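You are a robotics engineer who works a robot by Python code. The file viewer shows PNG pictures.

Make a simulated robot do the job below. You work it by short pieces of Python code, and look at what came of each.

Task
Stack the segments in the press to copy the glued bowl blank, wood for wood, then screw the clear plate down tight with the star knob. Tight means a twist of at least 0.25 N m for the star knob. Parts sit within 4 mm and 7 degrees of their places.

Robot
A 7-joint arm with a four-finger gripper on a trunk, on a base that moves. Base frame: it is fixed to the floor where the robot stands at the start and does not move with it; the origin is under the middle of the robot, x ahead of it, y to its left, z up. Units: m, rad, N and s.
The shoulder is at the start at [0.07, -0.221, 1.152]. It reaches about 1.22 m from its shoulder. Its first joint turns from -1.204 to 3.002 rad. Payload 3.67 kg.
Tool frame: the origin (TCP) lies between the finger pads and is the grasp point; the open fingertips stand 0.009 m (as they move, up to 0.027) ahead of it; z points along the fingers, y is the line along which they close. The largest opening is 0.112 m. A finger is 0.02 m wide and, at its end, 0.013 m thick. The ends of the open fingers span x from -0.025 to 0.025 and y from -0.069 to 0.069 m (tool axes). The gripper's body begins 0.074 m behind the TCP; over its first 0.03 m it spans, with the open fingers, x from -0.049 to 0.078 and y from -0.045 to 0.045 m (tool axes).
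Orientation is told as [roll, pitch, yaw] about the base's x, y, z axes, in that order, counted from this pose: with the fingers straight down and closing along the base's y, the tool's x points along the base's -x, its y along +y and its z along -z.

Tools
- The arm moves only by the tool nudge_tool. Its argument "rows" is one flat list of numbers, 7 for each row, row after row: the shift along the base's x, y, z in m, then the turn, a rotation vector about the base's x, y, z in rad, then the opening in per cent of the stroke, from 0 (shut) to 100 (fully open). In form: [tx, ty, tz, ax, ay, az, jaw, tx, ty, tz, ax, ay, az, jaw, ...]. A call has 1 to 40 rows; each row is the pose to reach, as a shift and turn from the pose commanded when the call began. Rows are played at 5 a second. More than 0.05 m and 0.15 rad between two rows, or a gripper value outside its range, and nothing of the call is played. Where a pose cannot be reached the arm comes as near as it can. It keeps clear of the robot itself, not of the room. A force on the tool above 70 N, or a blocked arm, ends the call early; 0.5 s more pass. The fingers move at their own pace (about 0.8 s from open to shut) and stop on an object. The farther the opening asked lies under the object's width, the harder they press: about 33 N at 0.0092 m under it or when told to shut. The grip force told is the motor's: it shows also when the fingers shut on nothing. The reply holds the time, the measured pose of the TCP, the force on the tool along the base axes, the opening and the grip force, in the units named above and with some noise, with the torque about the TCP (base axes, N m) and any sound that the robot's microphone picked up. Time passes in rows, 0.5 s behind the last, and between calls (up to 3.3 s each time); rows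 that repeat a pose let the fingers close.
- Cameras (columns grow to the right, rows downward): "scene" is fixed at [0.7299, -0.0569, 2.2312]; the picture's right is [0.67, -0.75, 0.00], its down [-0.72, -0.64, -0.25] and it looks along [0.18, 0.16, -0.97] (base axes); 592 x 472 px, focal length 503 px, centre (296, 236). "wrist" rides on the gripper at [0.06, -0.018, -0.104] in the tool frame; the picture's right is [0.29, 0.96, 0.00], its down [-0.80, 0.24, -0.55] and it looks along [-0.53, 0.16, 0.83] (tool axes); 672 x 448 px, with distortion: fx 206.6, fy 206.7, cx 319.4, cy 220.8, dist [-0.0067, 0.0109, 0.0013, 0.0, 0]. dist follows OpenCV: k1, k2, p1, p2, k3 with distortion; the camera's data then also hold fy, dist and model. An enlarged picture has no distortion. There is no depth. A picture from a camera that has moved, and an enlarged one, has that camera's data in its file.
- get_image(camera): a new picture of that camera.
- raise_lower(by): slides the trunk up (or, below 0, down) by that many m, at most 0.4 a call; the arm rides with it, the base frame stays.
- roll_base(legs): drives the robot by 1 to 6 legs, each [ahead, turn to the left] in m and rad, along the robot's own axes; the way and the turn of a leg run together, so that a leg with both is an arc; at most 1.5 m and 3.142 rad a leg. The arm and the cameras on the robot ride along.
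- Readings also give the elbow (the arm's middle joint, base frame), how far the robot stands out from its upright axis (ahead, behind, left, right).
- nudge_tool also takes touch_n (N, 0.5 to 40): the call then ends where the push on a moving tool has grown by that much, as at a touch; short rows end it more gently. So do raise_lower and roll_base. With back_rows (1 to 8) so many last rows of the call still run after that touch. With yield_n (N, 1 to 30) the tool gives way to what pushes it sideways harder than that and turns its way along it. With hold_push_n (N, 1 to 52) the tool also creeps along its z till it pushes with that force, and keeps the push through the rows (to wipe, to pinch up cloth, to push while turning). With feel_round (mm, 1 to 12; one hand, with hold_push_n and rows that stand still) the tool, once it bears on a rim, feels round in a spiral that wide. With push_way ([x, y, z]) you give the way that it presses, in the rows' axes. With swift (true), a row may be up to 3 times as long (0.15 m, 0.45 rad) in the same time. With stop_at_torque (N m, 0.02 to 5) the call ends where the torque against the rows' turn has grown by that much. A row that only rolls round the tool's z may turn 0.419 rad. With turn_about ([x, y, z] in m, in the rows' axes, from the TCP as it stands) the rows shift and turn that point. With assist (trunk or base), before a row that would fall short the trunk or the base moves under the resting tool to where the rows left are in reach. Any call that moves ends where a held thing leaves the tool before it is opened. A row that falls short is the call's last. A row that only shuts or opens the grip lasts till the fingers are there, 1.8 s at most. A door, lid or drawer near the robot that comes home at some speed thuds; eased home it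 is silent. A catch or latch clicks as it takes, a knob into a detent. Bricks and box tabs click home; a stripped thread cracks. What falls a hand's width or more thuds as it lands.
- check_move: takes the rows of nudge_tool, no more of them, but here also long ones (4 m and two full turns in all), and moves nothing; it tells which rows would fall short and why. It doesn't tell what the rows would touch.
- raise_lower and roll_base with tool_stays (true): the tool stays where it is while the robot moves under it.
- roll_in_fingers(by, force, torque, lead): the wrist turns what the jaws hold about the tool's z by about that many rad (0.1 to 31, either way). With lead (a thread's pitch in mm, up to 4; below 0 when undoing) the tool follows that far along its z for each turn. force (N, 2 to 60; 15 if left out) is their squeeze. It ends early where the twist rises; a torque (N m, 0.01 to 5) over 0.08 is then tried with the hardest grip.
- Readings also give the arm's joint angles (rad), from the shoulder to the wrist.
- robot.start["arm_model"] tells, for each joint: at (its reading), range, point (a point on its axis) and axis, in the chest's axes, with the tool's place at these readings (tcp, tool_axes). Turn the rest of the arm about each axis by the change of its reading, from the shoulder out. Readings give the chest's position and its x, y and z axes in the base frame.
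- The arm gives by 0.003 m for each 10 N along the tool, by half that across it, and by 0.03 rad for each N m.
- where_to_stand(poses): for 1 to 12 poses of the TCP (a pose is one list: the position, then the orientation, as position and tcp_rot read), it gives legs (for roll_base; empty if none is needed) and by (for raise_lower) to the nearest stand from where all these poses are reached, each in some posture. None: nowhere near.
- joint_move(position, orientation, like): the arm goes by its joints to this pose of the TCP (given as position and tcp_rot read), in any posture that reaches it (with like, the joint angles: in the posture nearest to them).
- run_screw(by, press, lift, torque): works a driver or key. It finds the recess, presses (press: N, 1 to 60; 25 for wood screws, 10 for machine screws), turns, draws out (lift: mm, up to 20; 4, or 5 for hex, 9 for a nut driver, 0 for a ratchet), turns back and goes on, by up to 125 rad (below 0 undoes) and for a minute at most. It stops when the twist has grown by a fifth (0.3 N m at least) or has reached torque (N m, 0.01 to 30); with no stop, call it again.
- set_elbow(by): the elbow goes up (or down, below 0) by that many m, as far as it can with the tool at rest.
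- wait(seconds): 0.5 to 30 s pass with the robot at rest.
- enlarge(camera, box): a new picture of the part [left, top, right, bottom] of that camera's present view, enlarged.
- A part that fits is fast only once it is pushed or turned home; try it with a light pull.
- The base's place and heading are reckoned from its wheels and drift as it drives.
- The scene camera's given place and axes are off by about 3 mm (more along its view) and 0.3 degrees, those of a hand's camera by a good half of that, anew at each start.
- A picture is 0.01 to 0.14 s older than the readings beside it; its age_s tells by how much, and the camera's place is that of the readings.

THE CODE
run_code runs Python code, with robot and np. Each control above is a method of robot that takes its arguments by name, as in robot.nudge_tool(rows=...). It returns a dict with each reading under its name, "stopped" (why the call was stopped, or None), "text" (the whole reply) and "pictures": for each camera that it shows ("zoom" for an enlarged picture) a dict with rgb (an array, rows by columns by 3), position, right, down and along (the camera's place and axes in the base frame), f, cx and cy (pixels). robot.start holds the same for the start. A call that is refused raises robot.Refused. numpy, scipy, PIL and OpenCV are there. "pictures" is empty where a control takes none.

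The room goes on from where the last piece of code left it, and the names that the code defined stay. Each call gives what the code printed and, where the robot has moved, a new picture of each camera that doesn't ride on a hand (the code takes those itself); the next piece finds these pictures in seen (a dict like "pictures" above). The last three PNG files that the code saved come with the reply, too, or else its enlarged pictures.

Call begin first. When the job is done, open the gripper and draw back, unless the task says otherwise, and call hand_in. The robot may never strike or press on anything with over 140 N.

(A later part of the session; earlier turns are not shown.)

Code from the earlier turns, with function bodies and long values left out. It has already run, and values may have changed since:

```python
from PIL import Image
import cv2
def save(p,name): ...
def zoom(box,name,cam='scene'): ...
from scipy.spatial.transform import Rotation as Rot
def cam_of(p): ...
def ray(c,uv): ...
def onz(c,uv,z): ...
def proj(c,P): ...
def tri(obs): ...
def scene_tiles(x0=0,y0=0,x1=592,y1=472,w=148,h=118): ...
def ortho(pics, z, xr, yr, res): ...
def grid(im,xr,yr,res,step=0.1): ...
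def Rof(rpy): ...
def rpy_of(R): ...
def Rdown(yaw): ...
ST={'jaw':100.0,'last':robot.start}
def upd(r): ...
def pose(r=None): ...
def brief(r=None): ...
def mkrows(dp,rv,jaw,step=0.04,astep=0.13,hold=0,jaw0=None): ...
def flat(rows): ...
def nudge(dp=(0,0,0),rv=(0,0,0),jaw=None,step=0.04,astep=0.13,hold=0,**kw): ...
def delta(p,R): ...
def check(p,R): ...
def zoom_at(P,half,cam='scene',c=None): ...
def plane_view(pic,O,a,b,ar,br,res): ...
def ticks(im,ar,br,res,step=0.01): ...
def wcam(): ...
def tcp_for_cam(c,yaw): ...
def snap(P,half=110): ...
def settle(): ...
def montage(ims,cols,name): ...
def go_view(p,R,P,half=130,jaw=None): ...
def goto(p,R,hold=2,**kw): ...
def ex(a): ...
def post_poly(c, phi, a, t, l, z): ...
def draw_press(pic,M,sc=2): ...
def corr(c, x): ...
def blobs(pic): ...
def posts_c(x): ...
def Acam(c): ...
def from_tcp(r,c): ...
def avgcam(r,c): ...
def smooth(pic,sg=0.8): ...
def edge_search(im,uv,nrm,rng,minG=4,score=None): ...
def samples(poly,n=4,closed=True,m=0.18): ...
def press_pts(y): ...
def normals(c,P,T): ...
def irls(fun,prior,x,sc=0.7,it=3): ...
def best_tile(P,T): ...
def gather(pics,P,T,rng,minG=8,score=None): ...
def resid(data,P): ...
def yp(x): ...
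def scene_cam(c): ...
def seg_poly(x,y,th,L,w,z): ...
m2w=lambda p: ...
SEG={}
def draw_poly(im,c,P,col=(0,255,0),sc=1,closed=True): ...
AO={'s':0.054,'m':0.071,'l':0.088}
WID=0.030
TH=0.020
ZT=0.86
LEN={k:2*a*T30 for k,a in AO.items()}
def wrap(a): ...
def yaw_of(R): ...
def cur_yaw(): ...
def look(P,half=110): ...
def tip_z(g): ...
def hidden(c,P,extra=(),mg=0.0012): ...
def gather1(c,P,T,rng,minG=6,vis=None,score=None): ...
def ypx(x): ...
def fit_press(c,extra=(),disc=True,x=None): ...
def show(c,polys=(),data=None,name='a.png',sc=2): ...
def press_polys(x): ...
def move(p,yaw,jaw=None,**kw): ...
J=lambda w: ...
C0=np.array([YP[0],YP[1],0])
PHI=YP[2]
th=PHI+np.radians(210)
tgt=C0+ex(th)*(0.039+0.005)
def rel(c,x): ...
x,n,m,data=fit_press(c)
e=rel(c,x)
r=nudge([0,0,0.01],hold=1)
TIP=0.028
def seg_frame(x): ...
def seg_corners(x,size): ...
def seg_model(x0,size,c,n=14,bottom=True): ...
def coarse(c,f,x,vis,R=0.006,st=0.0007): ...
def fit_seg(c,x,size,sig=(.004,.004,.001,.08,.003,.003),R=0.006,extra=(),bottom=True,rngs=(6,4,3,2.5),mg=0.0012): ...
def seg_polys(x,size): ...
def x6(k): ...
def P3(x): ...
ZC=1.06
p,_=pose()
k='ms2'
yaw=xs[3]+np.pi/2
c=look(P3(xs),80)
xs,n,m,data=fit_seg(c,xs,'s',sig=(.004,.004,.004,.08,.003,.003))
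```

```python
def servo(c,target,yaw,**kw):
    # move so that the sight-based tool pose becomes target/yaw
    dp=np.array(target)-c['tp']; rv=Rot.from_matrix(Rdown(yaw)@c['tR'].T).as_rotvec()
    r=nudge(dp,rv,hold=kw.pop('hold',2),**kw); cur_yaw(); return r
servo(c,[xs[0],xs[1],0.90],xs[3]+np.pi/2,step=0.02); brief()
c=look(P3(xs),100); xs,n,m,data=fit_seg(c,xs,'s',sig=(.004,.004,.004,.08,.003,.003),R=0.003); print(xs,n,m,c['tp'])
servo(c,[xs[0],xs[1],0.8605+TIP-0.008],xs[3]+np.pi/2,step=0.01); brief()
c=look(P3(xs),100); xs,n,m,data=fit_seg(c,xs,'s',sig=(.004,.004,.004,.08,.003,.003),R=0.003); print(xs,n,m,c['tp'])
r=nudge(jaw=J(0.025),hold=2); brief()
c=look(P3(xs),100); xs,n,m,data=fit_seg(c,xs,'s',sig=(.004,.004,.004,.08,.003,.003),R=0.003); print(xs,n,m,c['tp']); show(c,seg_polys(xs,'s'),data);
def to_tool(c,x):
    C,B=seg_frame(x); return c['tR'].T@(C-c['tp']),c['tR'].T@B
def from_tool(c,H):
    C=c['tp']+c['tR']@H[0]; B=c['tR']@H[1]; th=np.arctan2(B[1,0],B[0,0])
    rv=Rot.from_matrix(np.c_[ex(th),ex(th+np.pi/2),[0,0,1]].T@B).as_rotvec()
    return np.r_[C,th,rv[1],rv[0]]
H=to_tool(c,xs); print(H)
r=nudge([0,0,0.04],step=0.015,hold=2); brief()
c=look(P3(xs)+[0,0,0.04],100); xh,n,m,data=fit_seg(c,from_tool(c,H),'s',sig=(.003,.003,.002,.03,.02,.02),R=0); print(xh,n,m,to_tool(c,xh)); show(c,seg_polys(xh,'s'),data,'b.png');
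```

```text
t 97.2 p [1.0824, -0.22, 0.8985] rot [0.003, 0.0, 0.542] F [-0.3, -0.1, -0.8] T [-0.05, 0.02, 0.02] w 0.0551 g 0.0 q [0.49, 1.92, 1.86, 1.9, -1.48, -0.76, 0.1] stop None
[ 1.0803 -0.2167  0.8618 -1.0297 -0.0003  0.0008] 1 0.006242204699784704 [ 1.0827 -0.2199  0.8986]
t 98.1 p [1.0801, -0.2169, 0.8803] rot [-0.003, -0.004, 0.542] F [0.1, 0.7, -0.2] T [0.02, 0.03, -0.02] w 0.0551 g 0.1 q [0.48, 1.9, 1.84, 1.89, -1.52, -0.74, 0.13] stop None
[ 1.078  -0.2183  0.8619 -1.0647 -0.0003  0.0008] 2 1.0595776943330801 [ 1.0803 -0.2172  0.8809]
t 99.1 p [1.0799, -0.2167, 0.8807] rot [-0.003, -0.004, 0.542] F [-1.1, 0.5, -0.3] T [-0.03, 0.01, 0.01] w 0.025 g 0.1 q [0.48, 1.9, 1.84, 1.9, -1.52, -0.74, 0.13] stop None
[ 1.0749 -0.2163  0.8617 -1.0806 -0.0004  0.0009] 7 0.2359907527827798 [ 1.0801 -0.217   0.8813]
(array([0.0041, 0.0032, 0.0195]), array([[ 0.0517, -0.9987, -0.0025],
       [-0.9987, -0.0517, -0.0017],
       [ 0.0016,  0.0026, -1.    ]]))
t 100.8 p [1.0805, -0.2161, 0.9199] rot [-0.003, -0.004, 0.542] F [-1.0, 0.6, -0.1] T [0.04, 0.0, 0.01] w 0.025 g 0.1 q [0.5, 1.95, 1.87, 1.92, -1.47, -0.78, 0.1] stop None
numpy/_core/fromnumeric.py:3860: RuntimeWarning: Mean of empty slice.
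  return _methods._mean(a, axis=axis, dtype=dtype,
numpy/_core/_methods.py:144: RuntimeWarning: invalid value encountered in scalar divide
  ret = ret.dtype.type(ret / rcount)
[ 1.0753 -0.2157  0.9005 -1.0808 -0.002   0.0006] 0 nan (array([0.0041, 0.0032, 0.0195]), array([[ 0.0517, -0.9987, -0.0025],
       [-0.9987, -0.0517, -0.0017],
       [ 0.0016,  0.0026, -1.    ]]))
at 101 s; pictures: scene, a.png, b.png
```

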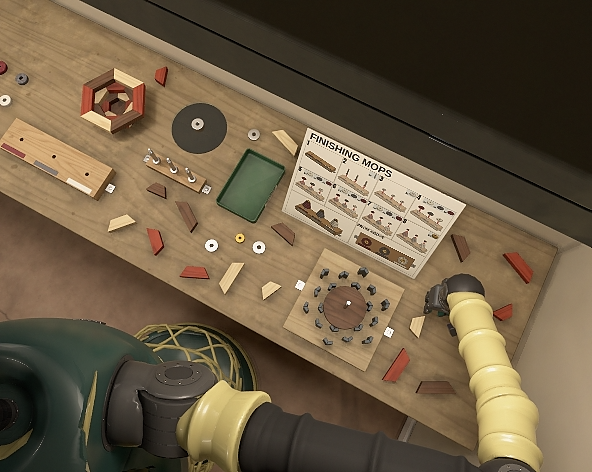

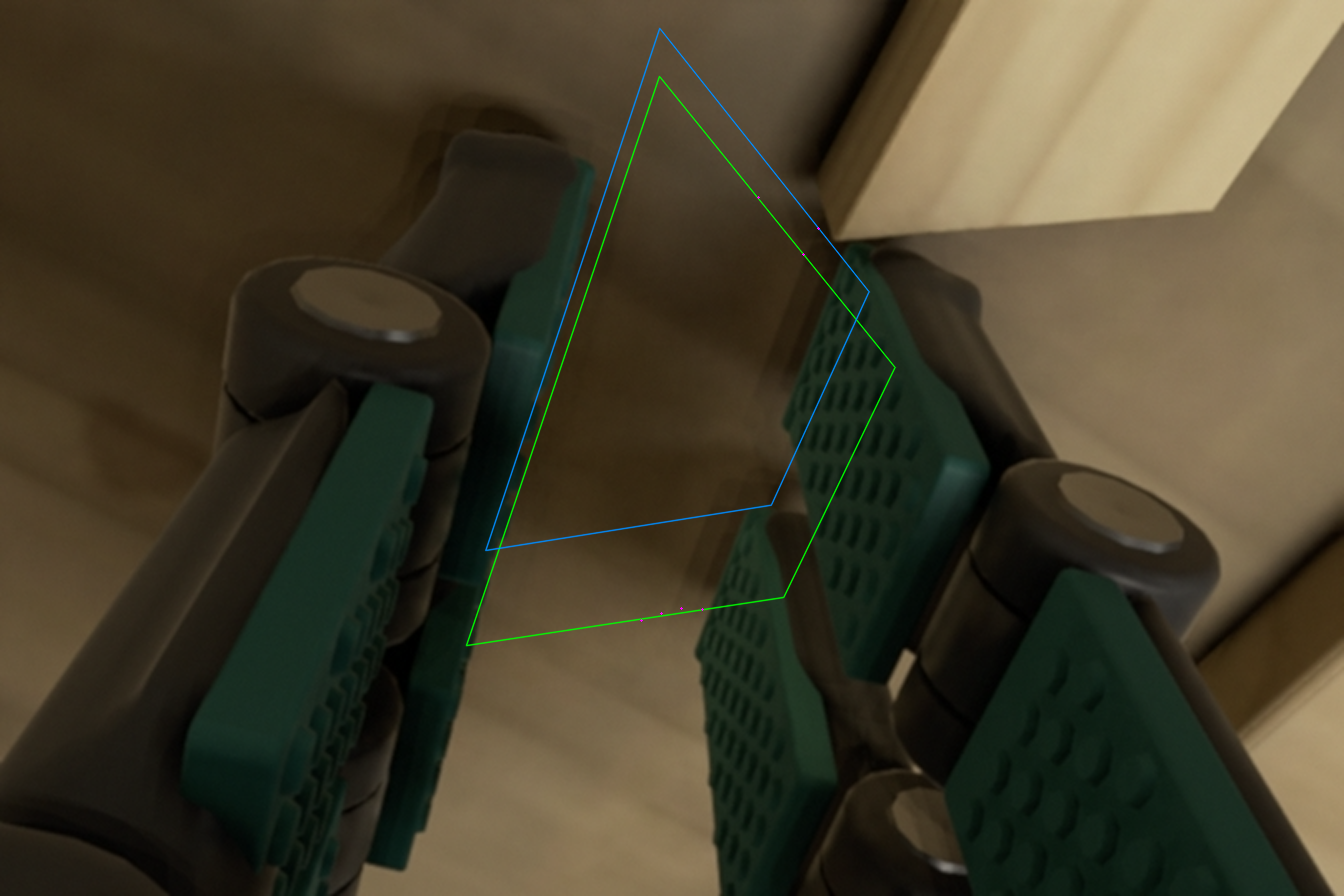

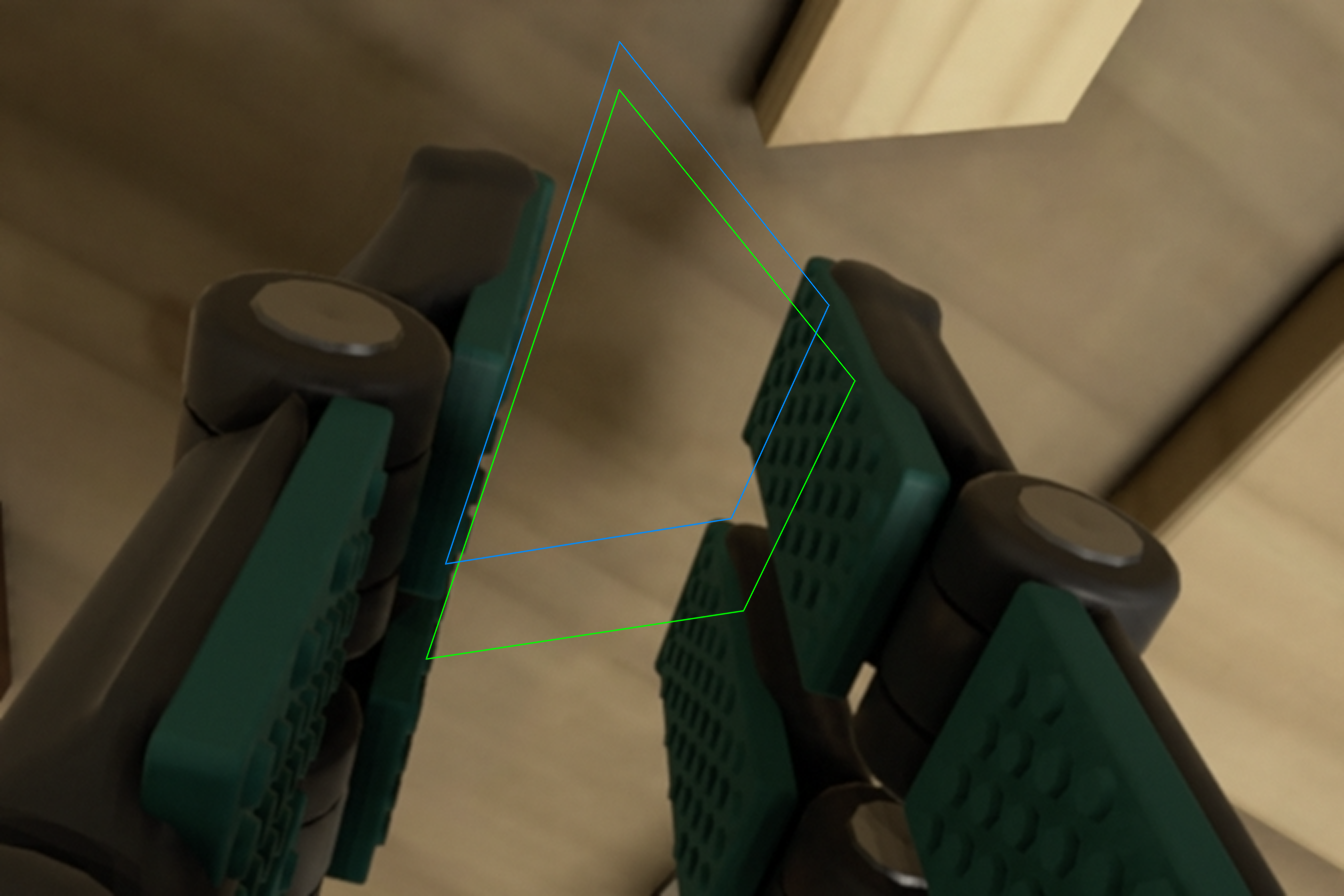

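```python
p,_=pose(); move([p[0],p[1],1.0],cur_yaw(),jaw=J(0.055)); brief()
c=look([1.02,-0.2,0.86],200); save(c,'a.png')
T2=[scene_cam(t) for t in scene_tiles()]
xr=(0.6,1.45);yr=(-0.6,1.0)
im=ortho(T2,0.86,xr,yr,0.0008)
for k_,x_ in SEG.items():
    Q=seg_poly(*x_,LEN[k_[1]],WID,0.86); uv=np.c_[(yr[1]-Q[:,1]),(xr[1]-Q[:,0])]/0.0008
    cv2.polylines(im,[np.round(uv*16).astype(np.int32)],True,(0,255,0),1,cv2.LINE_AA,4)
Image.fromarray(grid(im,xr,yr,0.0008,0.05)).save('map.png')
```

```text
t 102.6 p [1.0828, -0.2167, 1.0007] rot [-0.006, 0.005, 0.54] F [0.4, -0.3, 0.2] T [0.03, 0.03, 0.02] w 0.0545 g 0.0 q [0.54, 2.05, 1.94, 1.95, -1.36, -0.88, 0.02] stop None
at 103 s; pictures: scene, a.png, map.png
```

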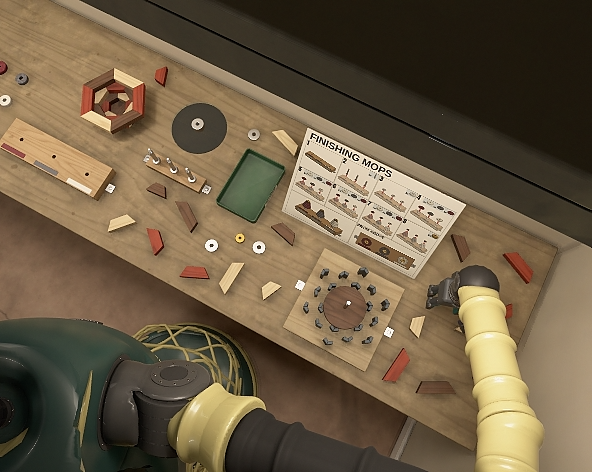

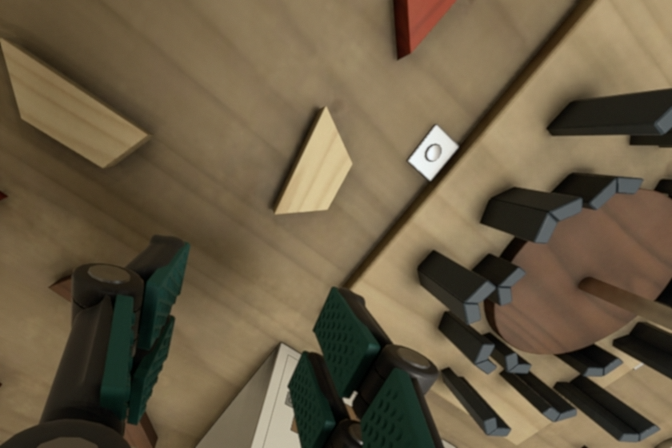

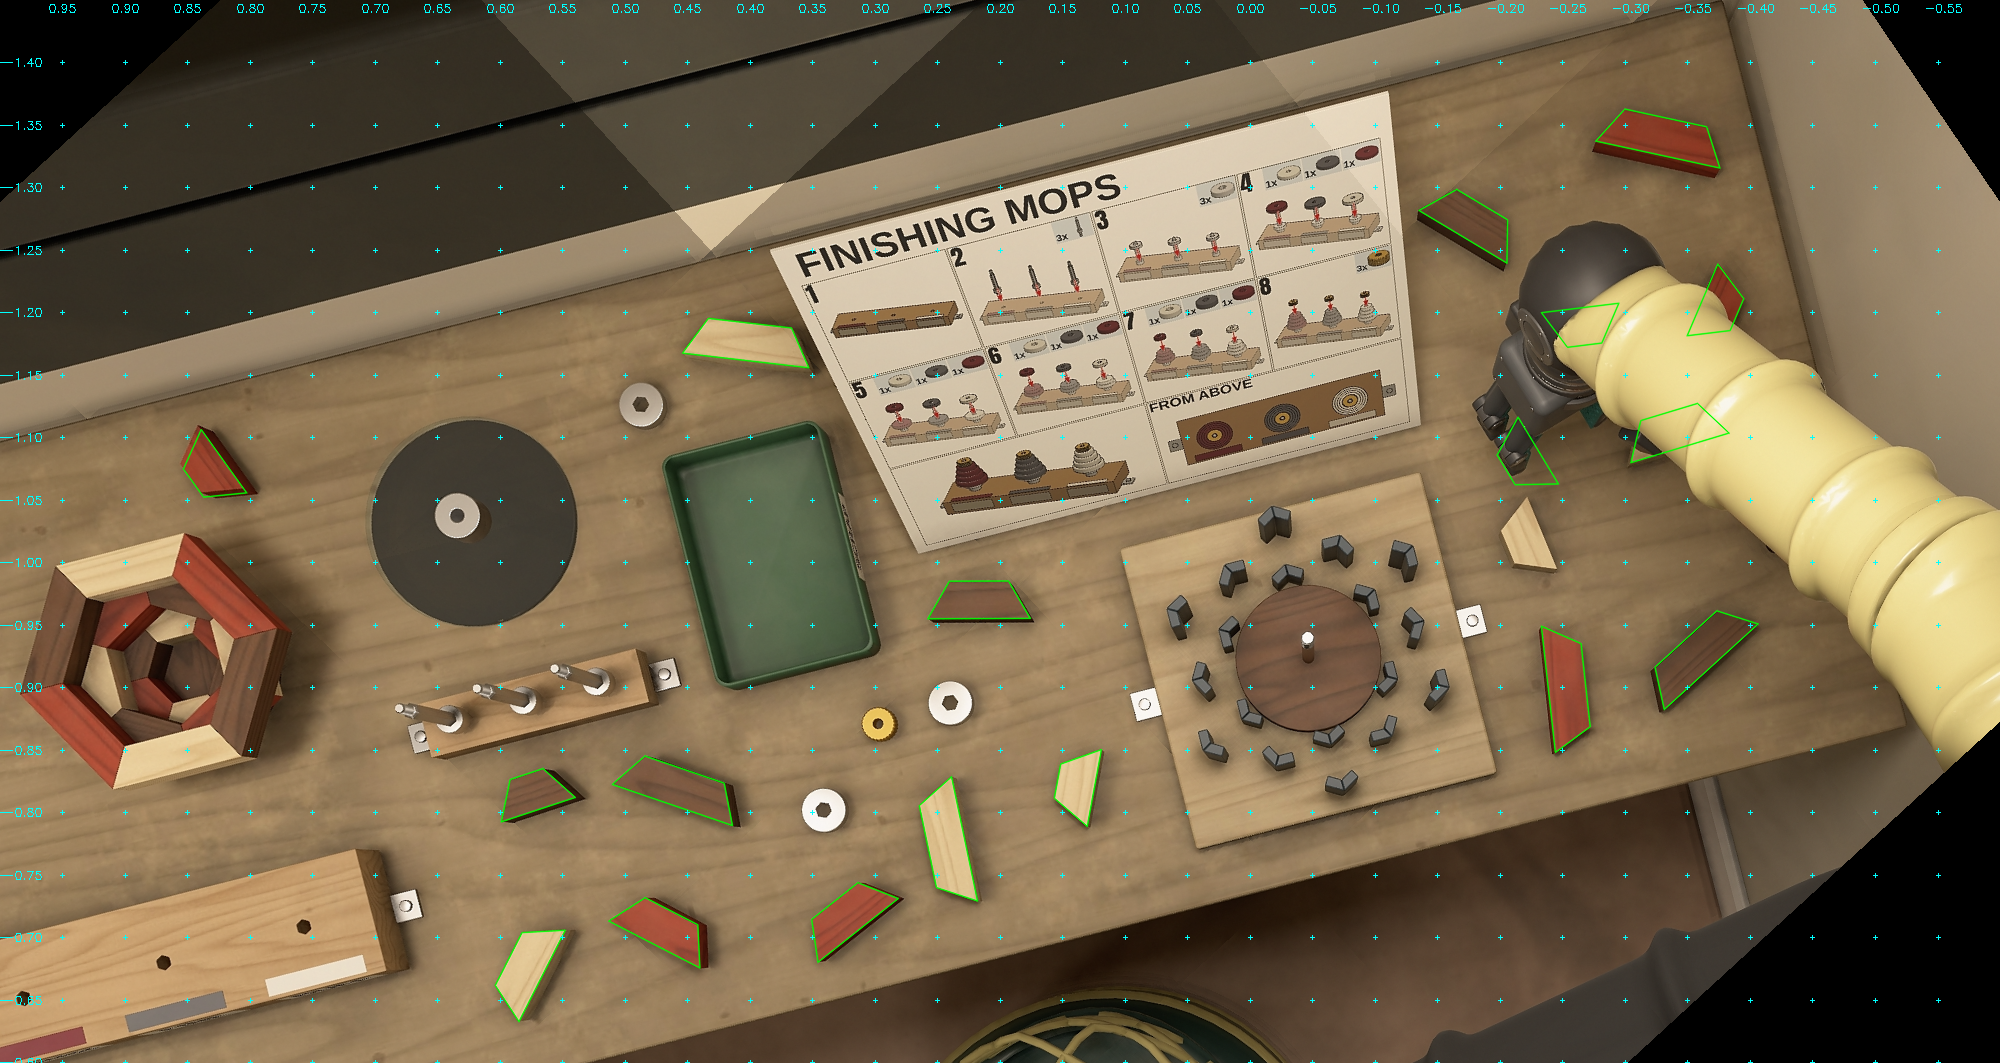

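```python
SEG['ms2']=np.array([1.017,-0.219,np.radians(-67)])
ZT=0.861
def need(n,m,nmin=35,mmax=0.6,what=''):
    if not(n>=nmin and m<=mmax): raise RuntimeError('poor fit %s n=%d m=%.2f'%(what,n,m))
G={}
def pick(k,yaw,depth,opening=0.052,gj=0.025):
    size=k[1]; xs=x6(k)
    al=lambda xs:yaw+wrap(2*(xs[3]+np.pi/2-yaw))/2
    move([xs[0],xs[1],0.945],yaw,jaw=J(opening)); brief()
    c=look(P3(xs),90 if size=='s' else 115); xs,n,m,data=fit_seg(c,xs,size,sig=(.004,.004,.001,.08,.003,.003)); print('hover',xs,n,round(m,2))
    show(c,seg_polys(xs,size),data); need(n,m)
    servo(c,[xs[0],xs[1],0.90],al(xs),step=0.015)
    c=look(P3(xs),110 if size=='s' else 150); x2,n,m,data=fit_seg(c,xs,size,sig=(.004,.004,.001,.08,.003,.003),R=0.003); print('low',x2,n,round(m,2),c['tp'])
    show(c,seg_polys(x2,size),data); need(n,m,28); xs=x2
    r=servo(c,[xs[0],xs[1],ZT+TIP-depth],al(xs),step=0.005,touch_n=5)
    if r['stopped']: raise RuntimeError(r['text'])
    c=look(P3(xs),110 if size=='s' else 150); x2,n,m,data=fit_seg(c,xs,size,sig=(.004,.004,.001,.08,.003,.003),R=0.002); print('down',x2,n,round(m,2),c['tp'])
    show(c,seg_polys(x2,size),data); need(n,m,22); xs=x2
    H=to_tool(c,xs); H[0][1]=0
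    r=nudge(jaw=J(gj),hold=2); brief()
    if r['grip_force']<4 or not 0.026<r['gripper_width']<0.032: raise RuntimeError('grip '+r['text'])
    r=nudge([0,0,0.04],step=0.012,hold=2); brief()
    G.update(k=k,size=size,H=H)
    return inhand()
def inhand(name='b.png',half=None):
    size=G['size']; p,R=pose()
    c=look(p+R@G['H'][0],half or(110 if size=='s' else 150))
    xh,n,m,data=fit_seg(c,from_tool(c,G['H']),size,sig=(.003,.002,.002,.02,.01,.02),R=0,mg=-0.0005)
    H=to_tool(c,xh); print('hand',H[0],'yaw',round(np.degrees(wrap(2*(xh[3]-yaw_of(c['tR'])-np.pi/2))/2),2),'tilt',np.degrees(xh[4:]).round(2),n,round(m,2))
    show(c,seg_polys(xh,size),data,name); need(n,m,15,0.8); G['H']=H
    return H
yaw=SEG['ms2'][2]+np.pi/2
pick('ms2',yaw,0.008);
```

```text
t 104.4 p [1.0152, -0.2183, 0.945] rot [0.001, -0.001, 0.403] F [-0.5, 0.5, -0.6] T [0.01, -0.03, 0.02] w 0.0519 g 0.0 q [0.49, 2.06, 1.81, 2.05, -1.47, -0.7, 0.25] stop None
hover [ 1.0181 -0.2193  0.8613 -1.1788 -0.0004  0.0013] 57 0.26
low [ 1.0181 -0.2205  0.8611 -1.181  -0.0008  0.002 ] 58 0.13 [ 1.019  -0.2194  0.9012]
down [ 1.0174 -0.2198  0.8602 -1.1798 -0.0016  0.0035] 59 0.12 [ 1.0173 -0.2203  0.8794]
t 109.9 p [1.0169, -0.2201, 0.8801] rot [0.003, 0.0, 0.384] F [0.7, 0.6, -0.7] T [-0.01, 0.0, -0.01] w 0.0302 g 15.2 q [0.46, 1.97, 1.77, 2.0, -1.56, -0.63, 0.34] stop None
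t 112.0 p [1.018, -0.222, 0.9209] rot [0.003, 0.0, 0.384] F [-0.6, 0.7, -0.8] T [-0.04, 0.0, 0.0] w 0.0302 g 15.8 q [0.47, 2.02, 1.79, 2.02, -1.48, -0.67, 0.27] stop None
hand [-0.0008 -0.0008  0.0199] yaw -0.29 tilt [-0.18  0.52] 49 0.29
at 112 s; pictures: scene, a.png, b.png
```

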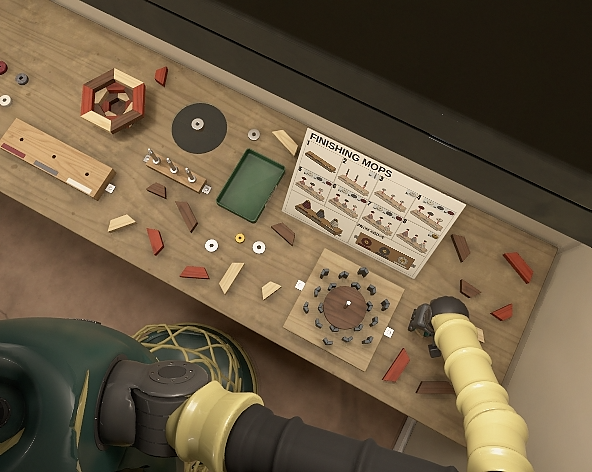

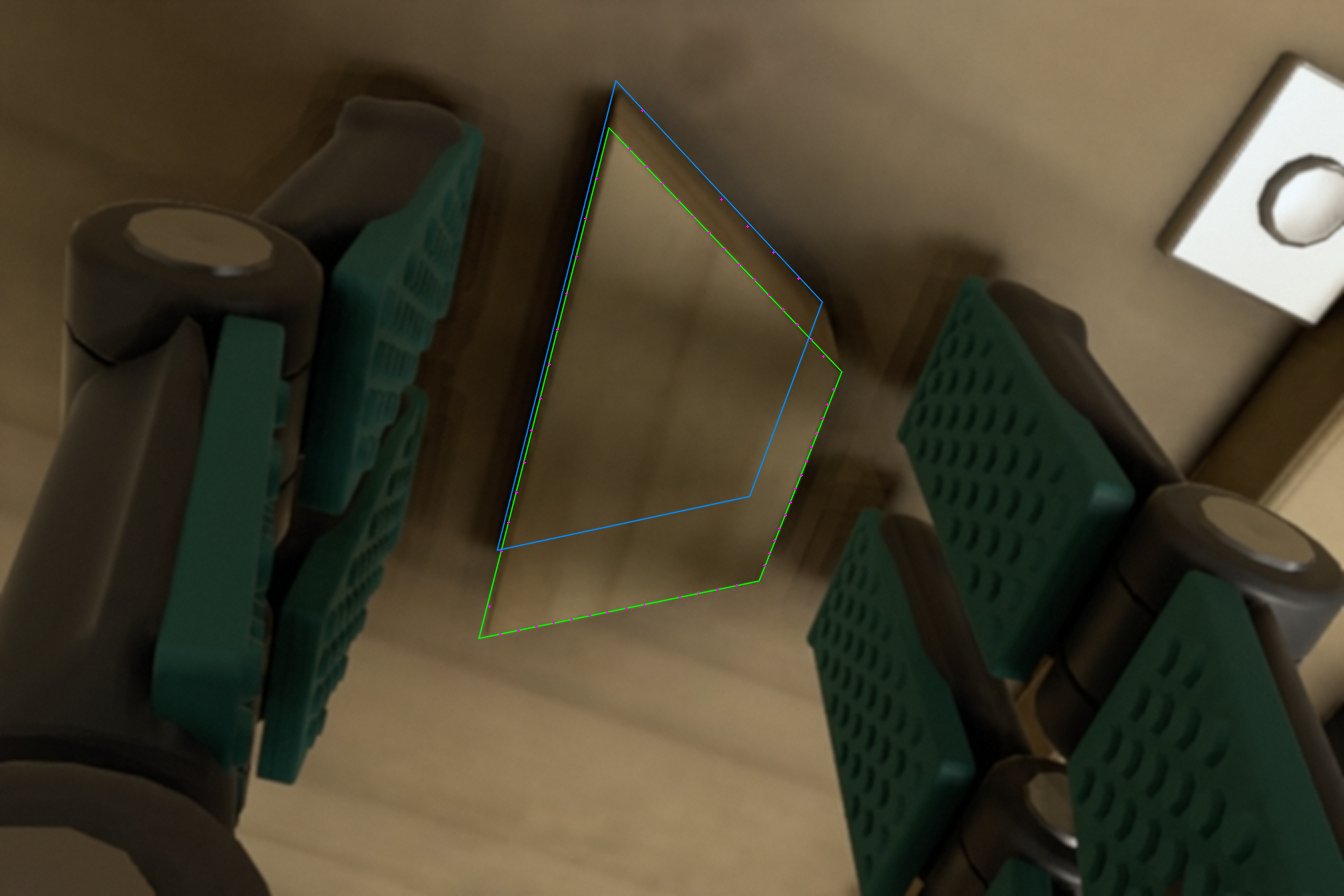

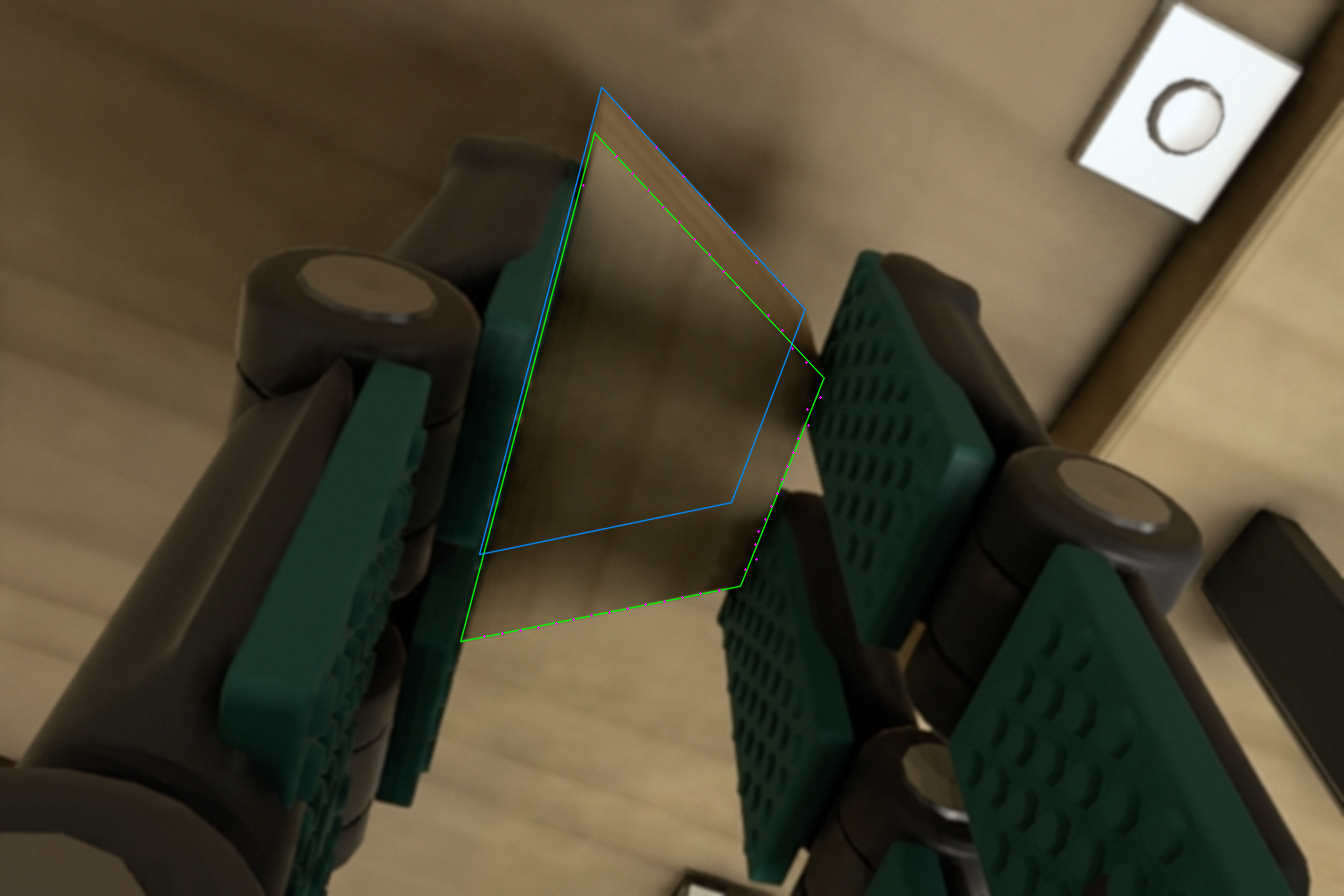

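```python
PLACED={}   # (ring,deg) -> (name, x6 in press-nominal frame)
ZD=0.8705
RING={'s':0,'m':1,'l':2}
def prism_hidden(c,P,top,h,mg=0.0008):
    # convex vertical prism, top polygon 'top', height h, grown by mg
    o=c['position']; D=P-o; tn=np.zeros(len(P)); tf=np.ones(len(P)); cen=top.mean(0)
    pl=[(np.array([0,0,1.]),top[:,2].mean()-0.0015),(np.array([0,0,-1.]),-(top[:,2].mean()-h))]
    for i in range(len(top)):
        a,b=top[i],top[(i+1)%len(top)]; n=np.array([b[1]-a[1],a[0]-b[0],0]); n/=np.linalg.norm(n)
        if n@(a-cen)<0:n=-n
        pl.append((n,n@a+mg))
    for n,d in pl:
        den=D@n; num=d-o@n; den=np.where(np.abs(den)<1e-12,1e-12,den); t=num/den
        tn=np.where(den<0,np.maximum(tn,t),tn); tf=np.where(den>0,np.minimum(tf,t),tf)
    return tn<tf
def fit_press(c,held=None,x=None,more=()):
    x=np.zeros(4) if x is None else x
    sc=c['f']/530
    P,T=press_pts(ypx(x)); vis=~hidden(c,P)
    for nm,xs in PLACED.values(): vis&=~prism_hidden(c,P,seg_corners(xs,nm[1])[0],TH)
    if held is not None: vis&=~prism_hidden(c,P,seg_corners(held,G['size'])[0]+[0,0,0.0015],TH+0.0015,0.0015)
    for top,h in more: vis&=~prism_hidden(c,P,top,h)
    if len(PLACED)>=3: vis[-60:]=False
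    for rng in [8,5,3,2.5]:
        P,T=press_pts(ypx(x)); data=gather1(c,P,T,rng*sc,7,vis)
        x,rr=irls(lambda x:resid(data,press_pts(ypx(x))[0])/sc,lambda x:x/np.array([.003,.003,.005,.001]),x,it=2)
    return x,len(rr),np.median(np.abs(rr)),data
def slot_th(deg): return PHI+np.radians(deg)   # deg measured from the press's first vertex direction
def seg_err(xs,xp,deg,size):
    th=slot_th(deg)+xp[2]; d=P3(xs)-(C0+np.r_[xp[:2],0])
    return np.array([d@ex(th)-(AO[size]-WID/2),d@ex(th+np.pi/2),xs[2]-xp[3]-(ZD+TH*(RING[size]+1)),wrap(xs[3]-th)])
def fmt(e): return 'rad %.1f tan %.1f dz %.1f mm, %.1f deg'%(e[0]*1e3,e[1]*1e3,e[2]*1e3,np.degrees(e[3]))
def measure(deg,name='a.png'):
    size=G['size']; p,R=pose()
    c=look((C0+[0,0,0.89])*0.6+0.4*(p+R@G['H'][0]),190 if size=='s' else 220)
    xh=from_tool(c,G['H']); xp,n,m,data=fit_press(c,xh)
    show(c,press_polys(xp)+seg_polys(xh,size),data,name); need(n,m,35,1.0,'press')
    e=seg_err(xh,xp,deg,size); print('  ',fmt(e),'| tilt',np.degrees(xh[4:]).round(1),'press',(xp*1000).round(1),n,round(m,2))
    return c,xh,xp,e
def correct(c,xh,e,deg,goal,dz,level=True,**kw):
    th=slot_th(deg)
    dC=ex(th)*(goal[0]-e[0])+ex(th+np.pi/2)*(goal[1]-e[1])+[0,0,dz]
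    B=seg_frame(xh)[1]; t2=xh[3]-e[3]+goal[2]
    Rr=np.c_[ex(t2),ex(t2+np.pi/2),[0,0,1]]@B.T if level else Rot.from_rotvec([0,0,goal[2]-e[3]]).as_matrix()
    arm=P3(xh)-c['tp']; dp=dC-(Rr@arm-arm)
    r=nudge(dp,Rot.from_matrix(Rr).as_rotvec(),hold=2,**kw); cur_yaw(); return r
def hover_slot(deg,yaw,goal=(0.001,0,0),gap=0.004,tol=0.0004):
    size=G['size']; th=slot_th(deg)
    R=Rdown(yaw); Bn=R@G['H'][1][:,0]; assert Bn@ex(th)>0.98,(Bn,ex(th))
    tgt=C0+ex(th)*(AO[size]-WID/2+goal[0])+[0,0,ZD+TH*(RING[size]+2)+gap]-R@G['H'][0]
    move([tgt[0],tgt[1],1.045],yaw); print('elbow',ST['last']['elbow'])
    r=move(tgt+[0,0,0.012],yaw,step=0.02); brief()
    inhand('b.png')
    for i in range(5):
        c,xh,xp,e=measure(deg)
        if abs(e[0]-goal[0])<tol and abs(e[1]-goal[1])<tol and abs(e[3]-goal[2])<0.008 and abs(e[2]-TH-gap)<0.002: break
        r=correct(c,xh,e,deg,goal,TH+gap-e[2],level=(i==0),step=0.005)
    return e
def up(z=1.045):
    p,_=pose(); return move([p[0],p[1],z],cur_yaw())
up()
hover_slot(-30,slot_th(-30)+np.pi/2)
```

```text
elbow [0.7284, -0.3666, 1.5512]
t 118.6 p [0.9601, -0.0584, 0.9453] rot [-0.001, 0.001, 1.298] F [0.0, 0.1, 0.2] T [-0.04, 0.0, 0.01] w 0.0302 g 14.9 q [0.44, 1.95, 1.99, 2.28, -1.76, -0.84, -0.15] stop None
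hand [-0.0002 -0.0012  0.0187] yaw 0.13 tilt [-0.37  0.16] 47 0.26
   rad 1.6 tan -0.8 dz 35.8 mm, 0.1 deg | tilt [-0.4  0.2] press [-0.2 -0.6  1.5 -0.2] 131 0.76
   rad 1.6 tan 0.8 dz 24.5 mm, 0.3 deg | tilt [-0.3  0.2] press [ 0.2  0.7 -0.8  0.4] 119 0.52
   rad 0.9 tan 0.2 dz 23.9 mm, -0.2 deg | tilt [-0.3  0.1] press [-0.2 -0.3 -0.6  0.5] 117 0.54
at 121 s; pictures: scene, b.png, a.png
```

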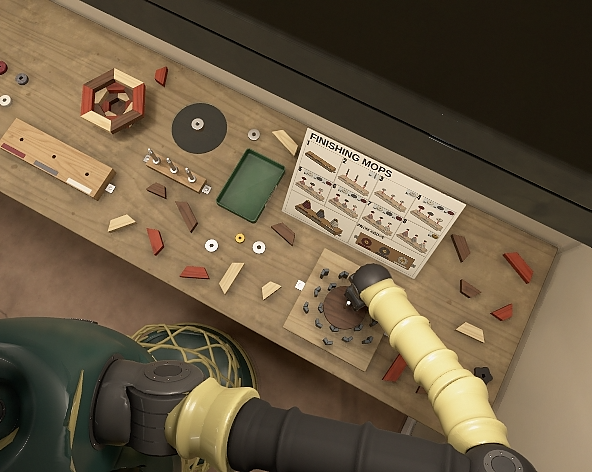

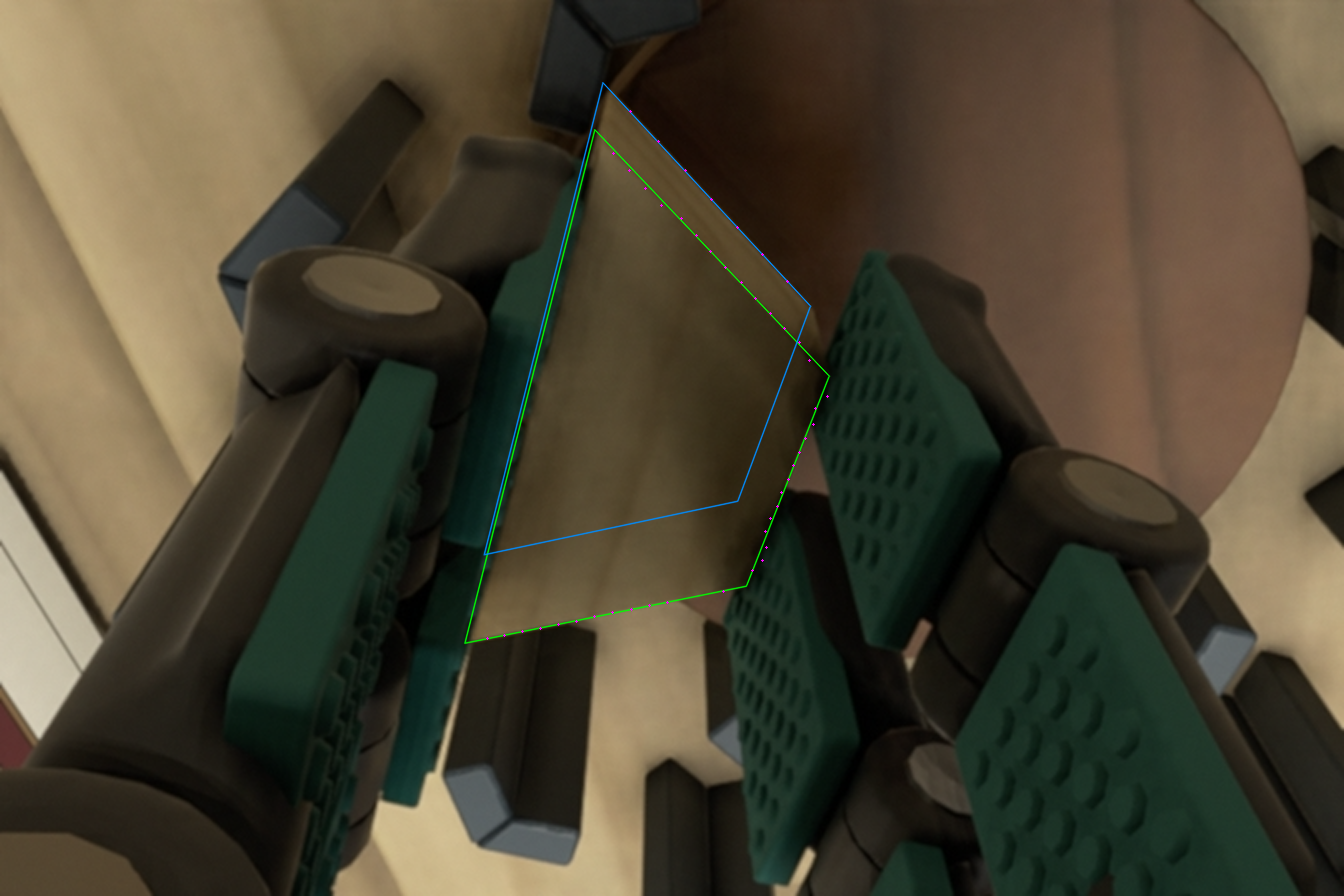

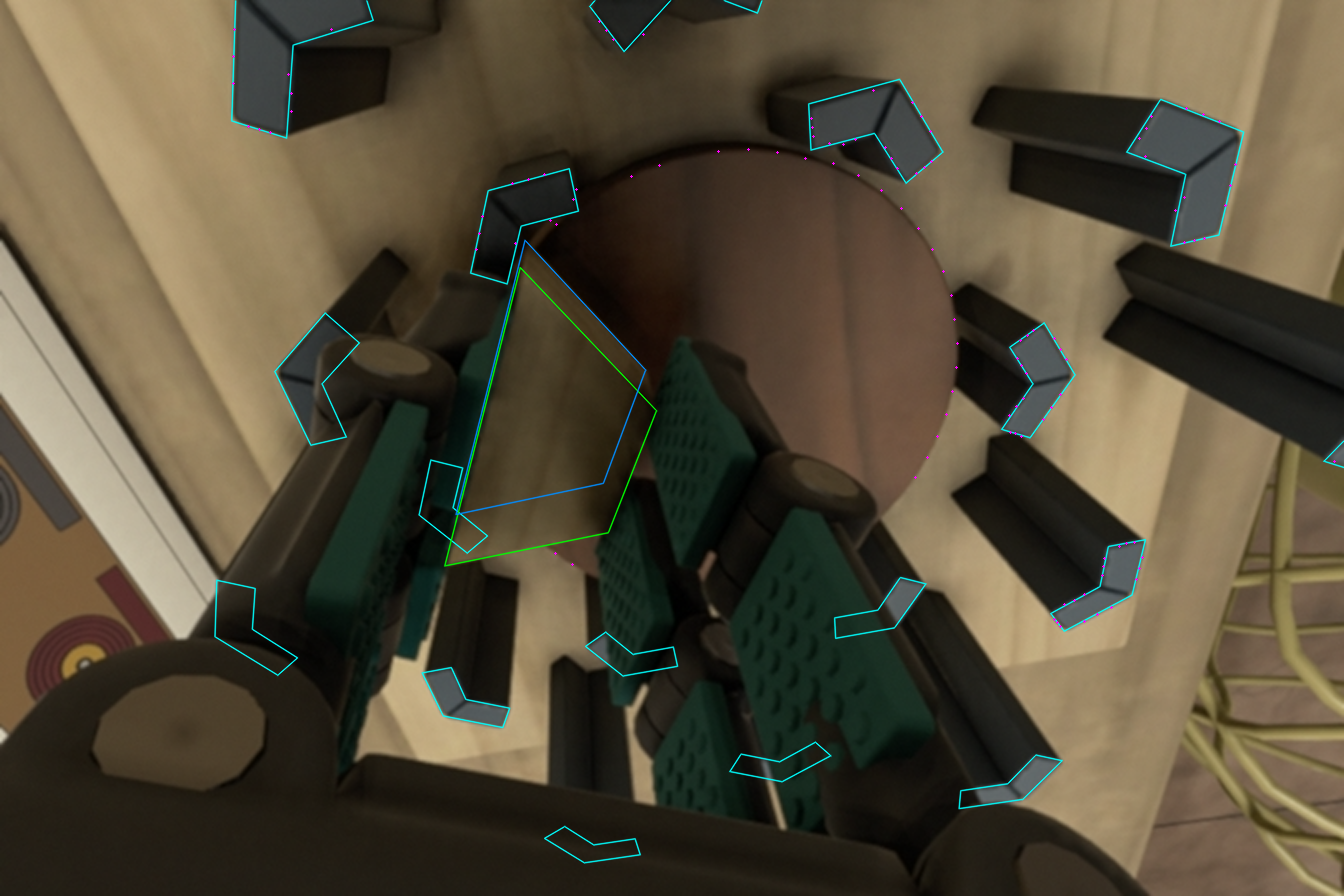

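```python
def lower(deg,zfin,goal=(0.001,0,0),mid=0.015):
    c,xh,xp,e=measure(deg)
    r=nudge([0,0,mid-e[2]],step=0.002,touch_n=3,hold=2); brief()
    c,xh,xp,e=measure(deg)
    if r['stopped']: return False,e
    if max(abs(e[0]-goal[0]),abs(e[1]-goal[1]))>0.0004:
        r=correct(c,xh,e,deg,goal,0,level=False); brief()
        c,xh,xp,e=measure(deg)
    r=nudge([0,0,zfin-e[2]],step=0.0012,touch_n=3,hold=2); brief()
    c,xh,xp,e=measure(deg)
    return True,e
lower(-30,0.008)
```

```text
rad 0.8 tan 0.2 dz 23.8 mm, -0.2 deg | tilt [-0.3  0.1] press [-0.2 -0.3 -0.7  0.5] 118 0.53
t 121.8 p [0.96, -0.0563, 0.9309] rot [0.001, 0.001, 1.289] F [0.9, -0.5, 0.5] T [0.04, 0.01, 0.02] w 0.0302 g 15.1 q [0.44, 1.92, 1.97, 2.27, -1.79, -0.84, -0.13] stop stopped in row 4: the force on the tool changed by as much as was asked; the commanded pose now lies on the row's line, as far along as the tool got
   rad 0.7 tan 0.2 dz 21.1 mm, -0.2 deg | tilt [-0.3  0.2] press [-0.3  0.2 -1.4  0.1] 111 0.55
at 122 s; pictures: scene, a.png
```

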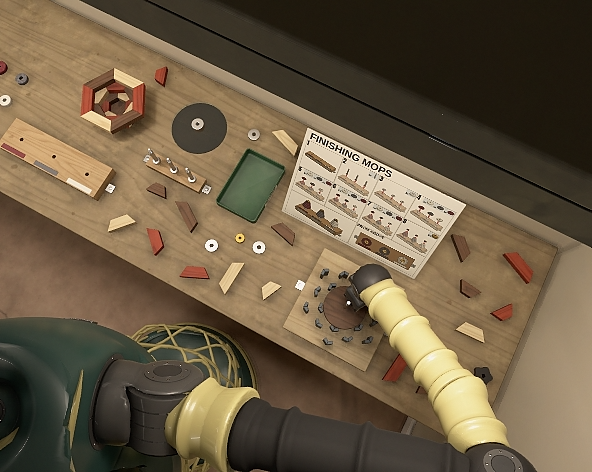

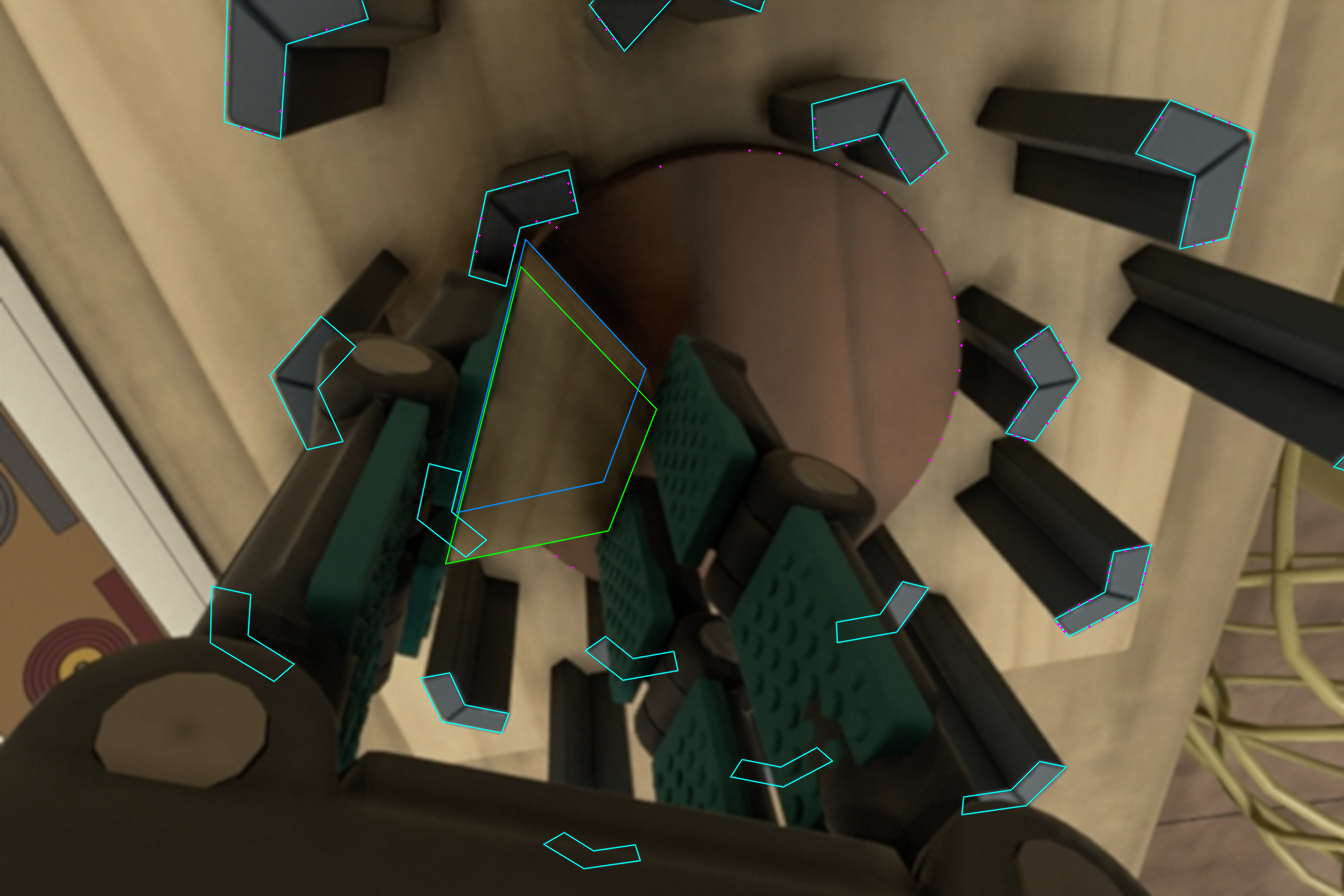

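```python
r=settle(); print(r['mean force'] if 'mean force' in r else r['force'])
c,xh,xp,e=measure(-30)
top,bot=seg_corners(xh,'s')
i=np.argmin([np.linalg.norm(b[:2]-c['position'][:2]) for b in bot[:2]])
c2=look(bot[i],40); 
im=show(c2,press_polys(xp)+seg_polys(xh,'s'),None,None)
g=np.clip((np.asarray(c2['rgb'])/255.)**0.5*255,0,255).astype(np.uint8)
Image.fromarray(cv2.resize(g,None,fx=2,fy=2,interpolation=cv2.INTER_CUBIC)).save('b.png')
c2['rgb']=g; show(c2,press_polys(xp)+seg_polys(xh,'s'),None,'a.png');
```

```text
[0.21, 0.12, 0.71]
   rad 0.9 tan 0.2 dz 21.3 mm, -0.2 deg | tilt [-0.3  0.2] press [-0.3  0.2 -1.3  0. ] 111 0.59
at 122 s; pictures: scene, b.png, a.png
```

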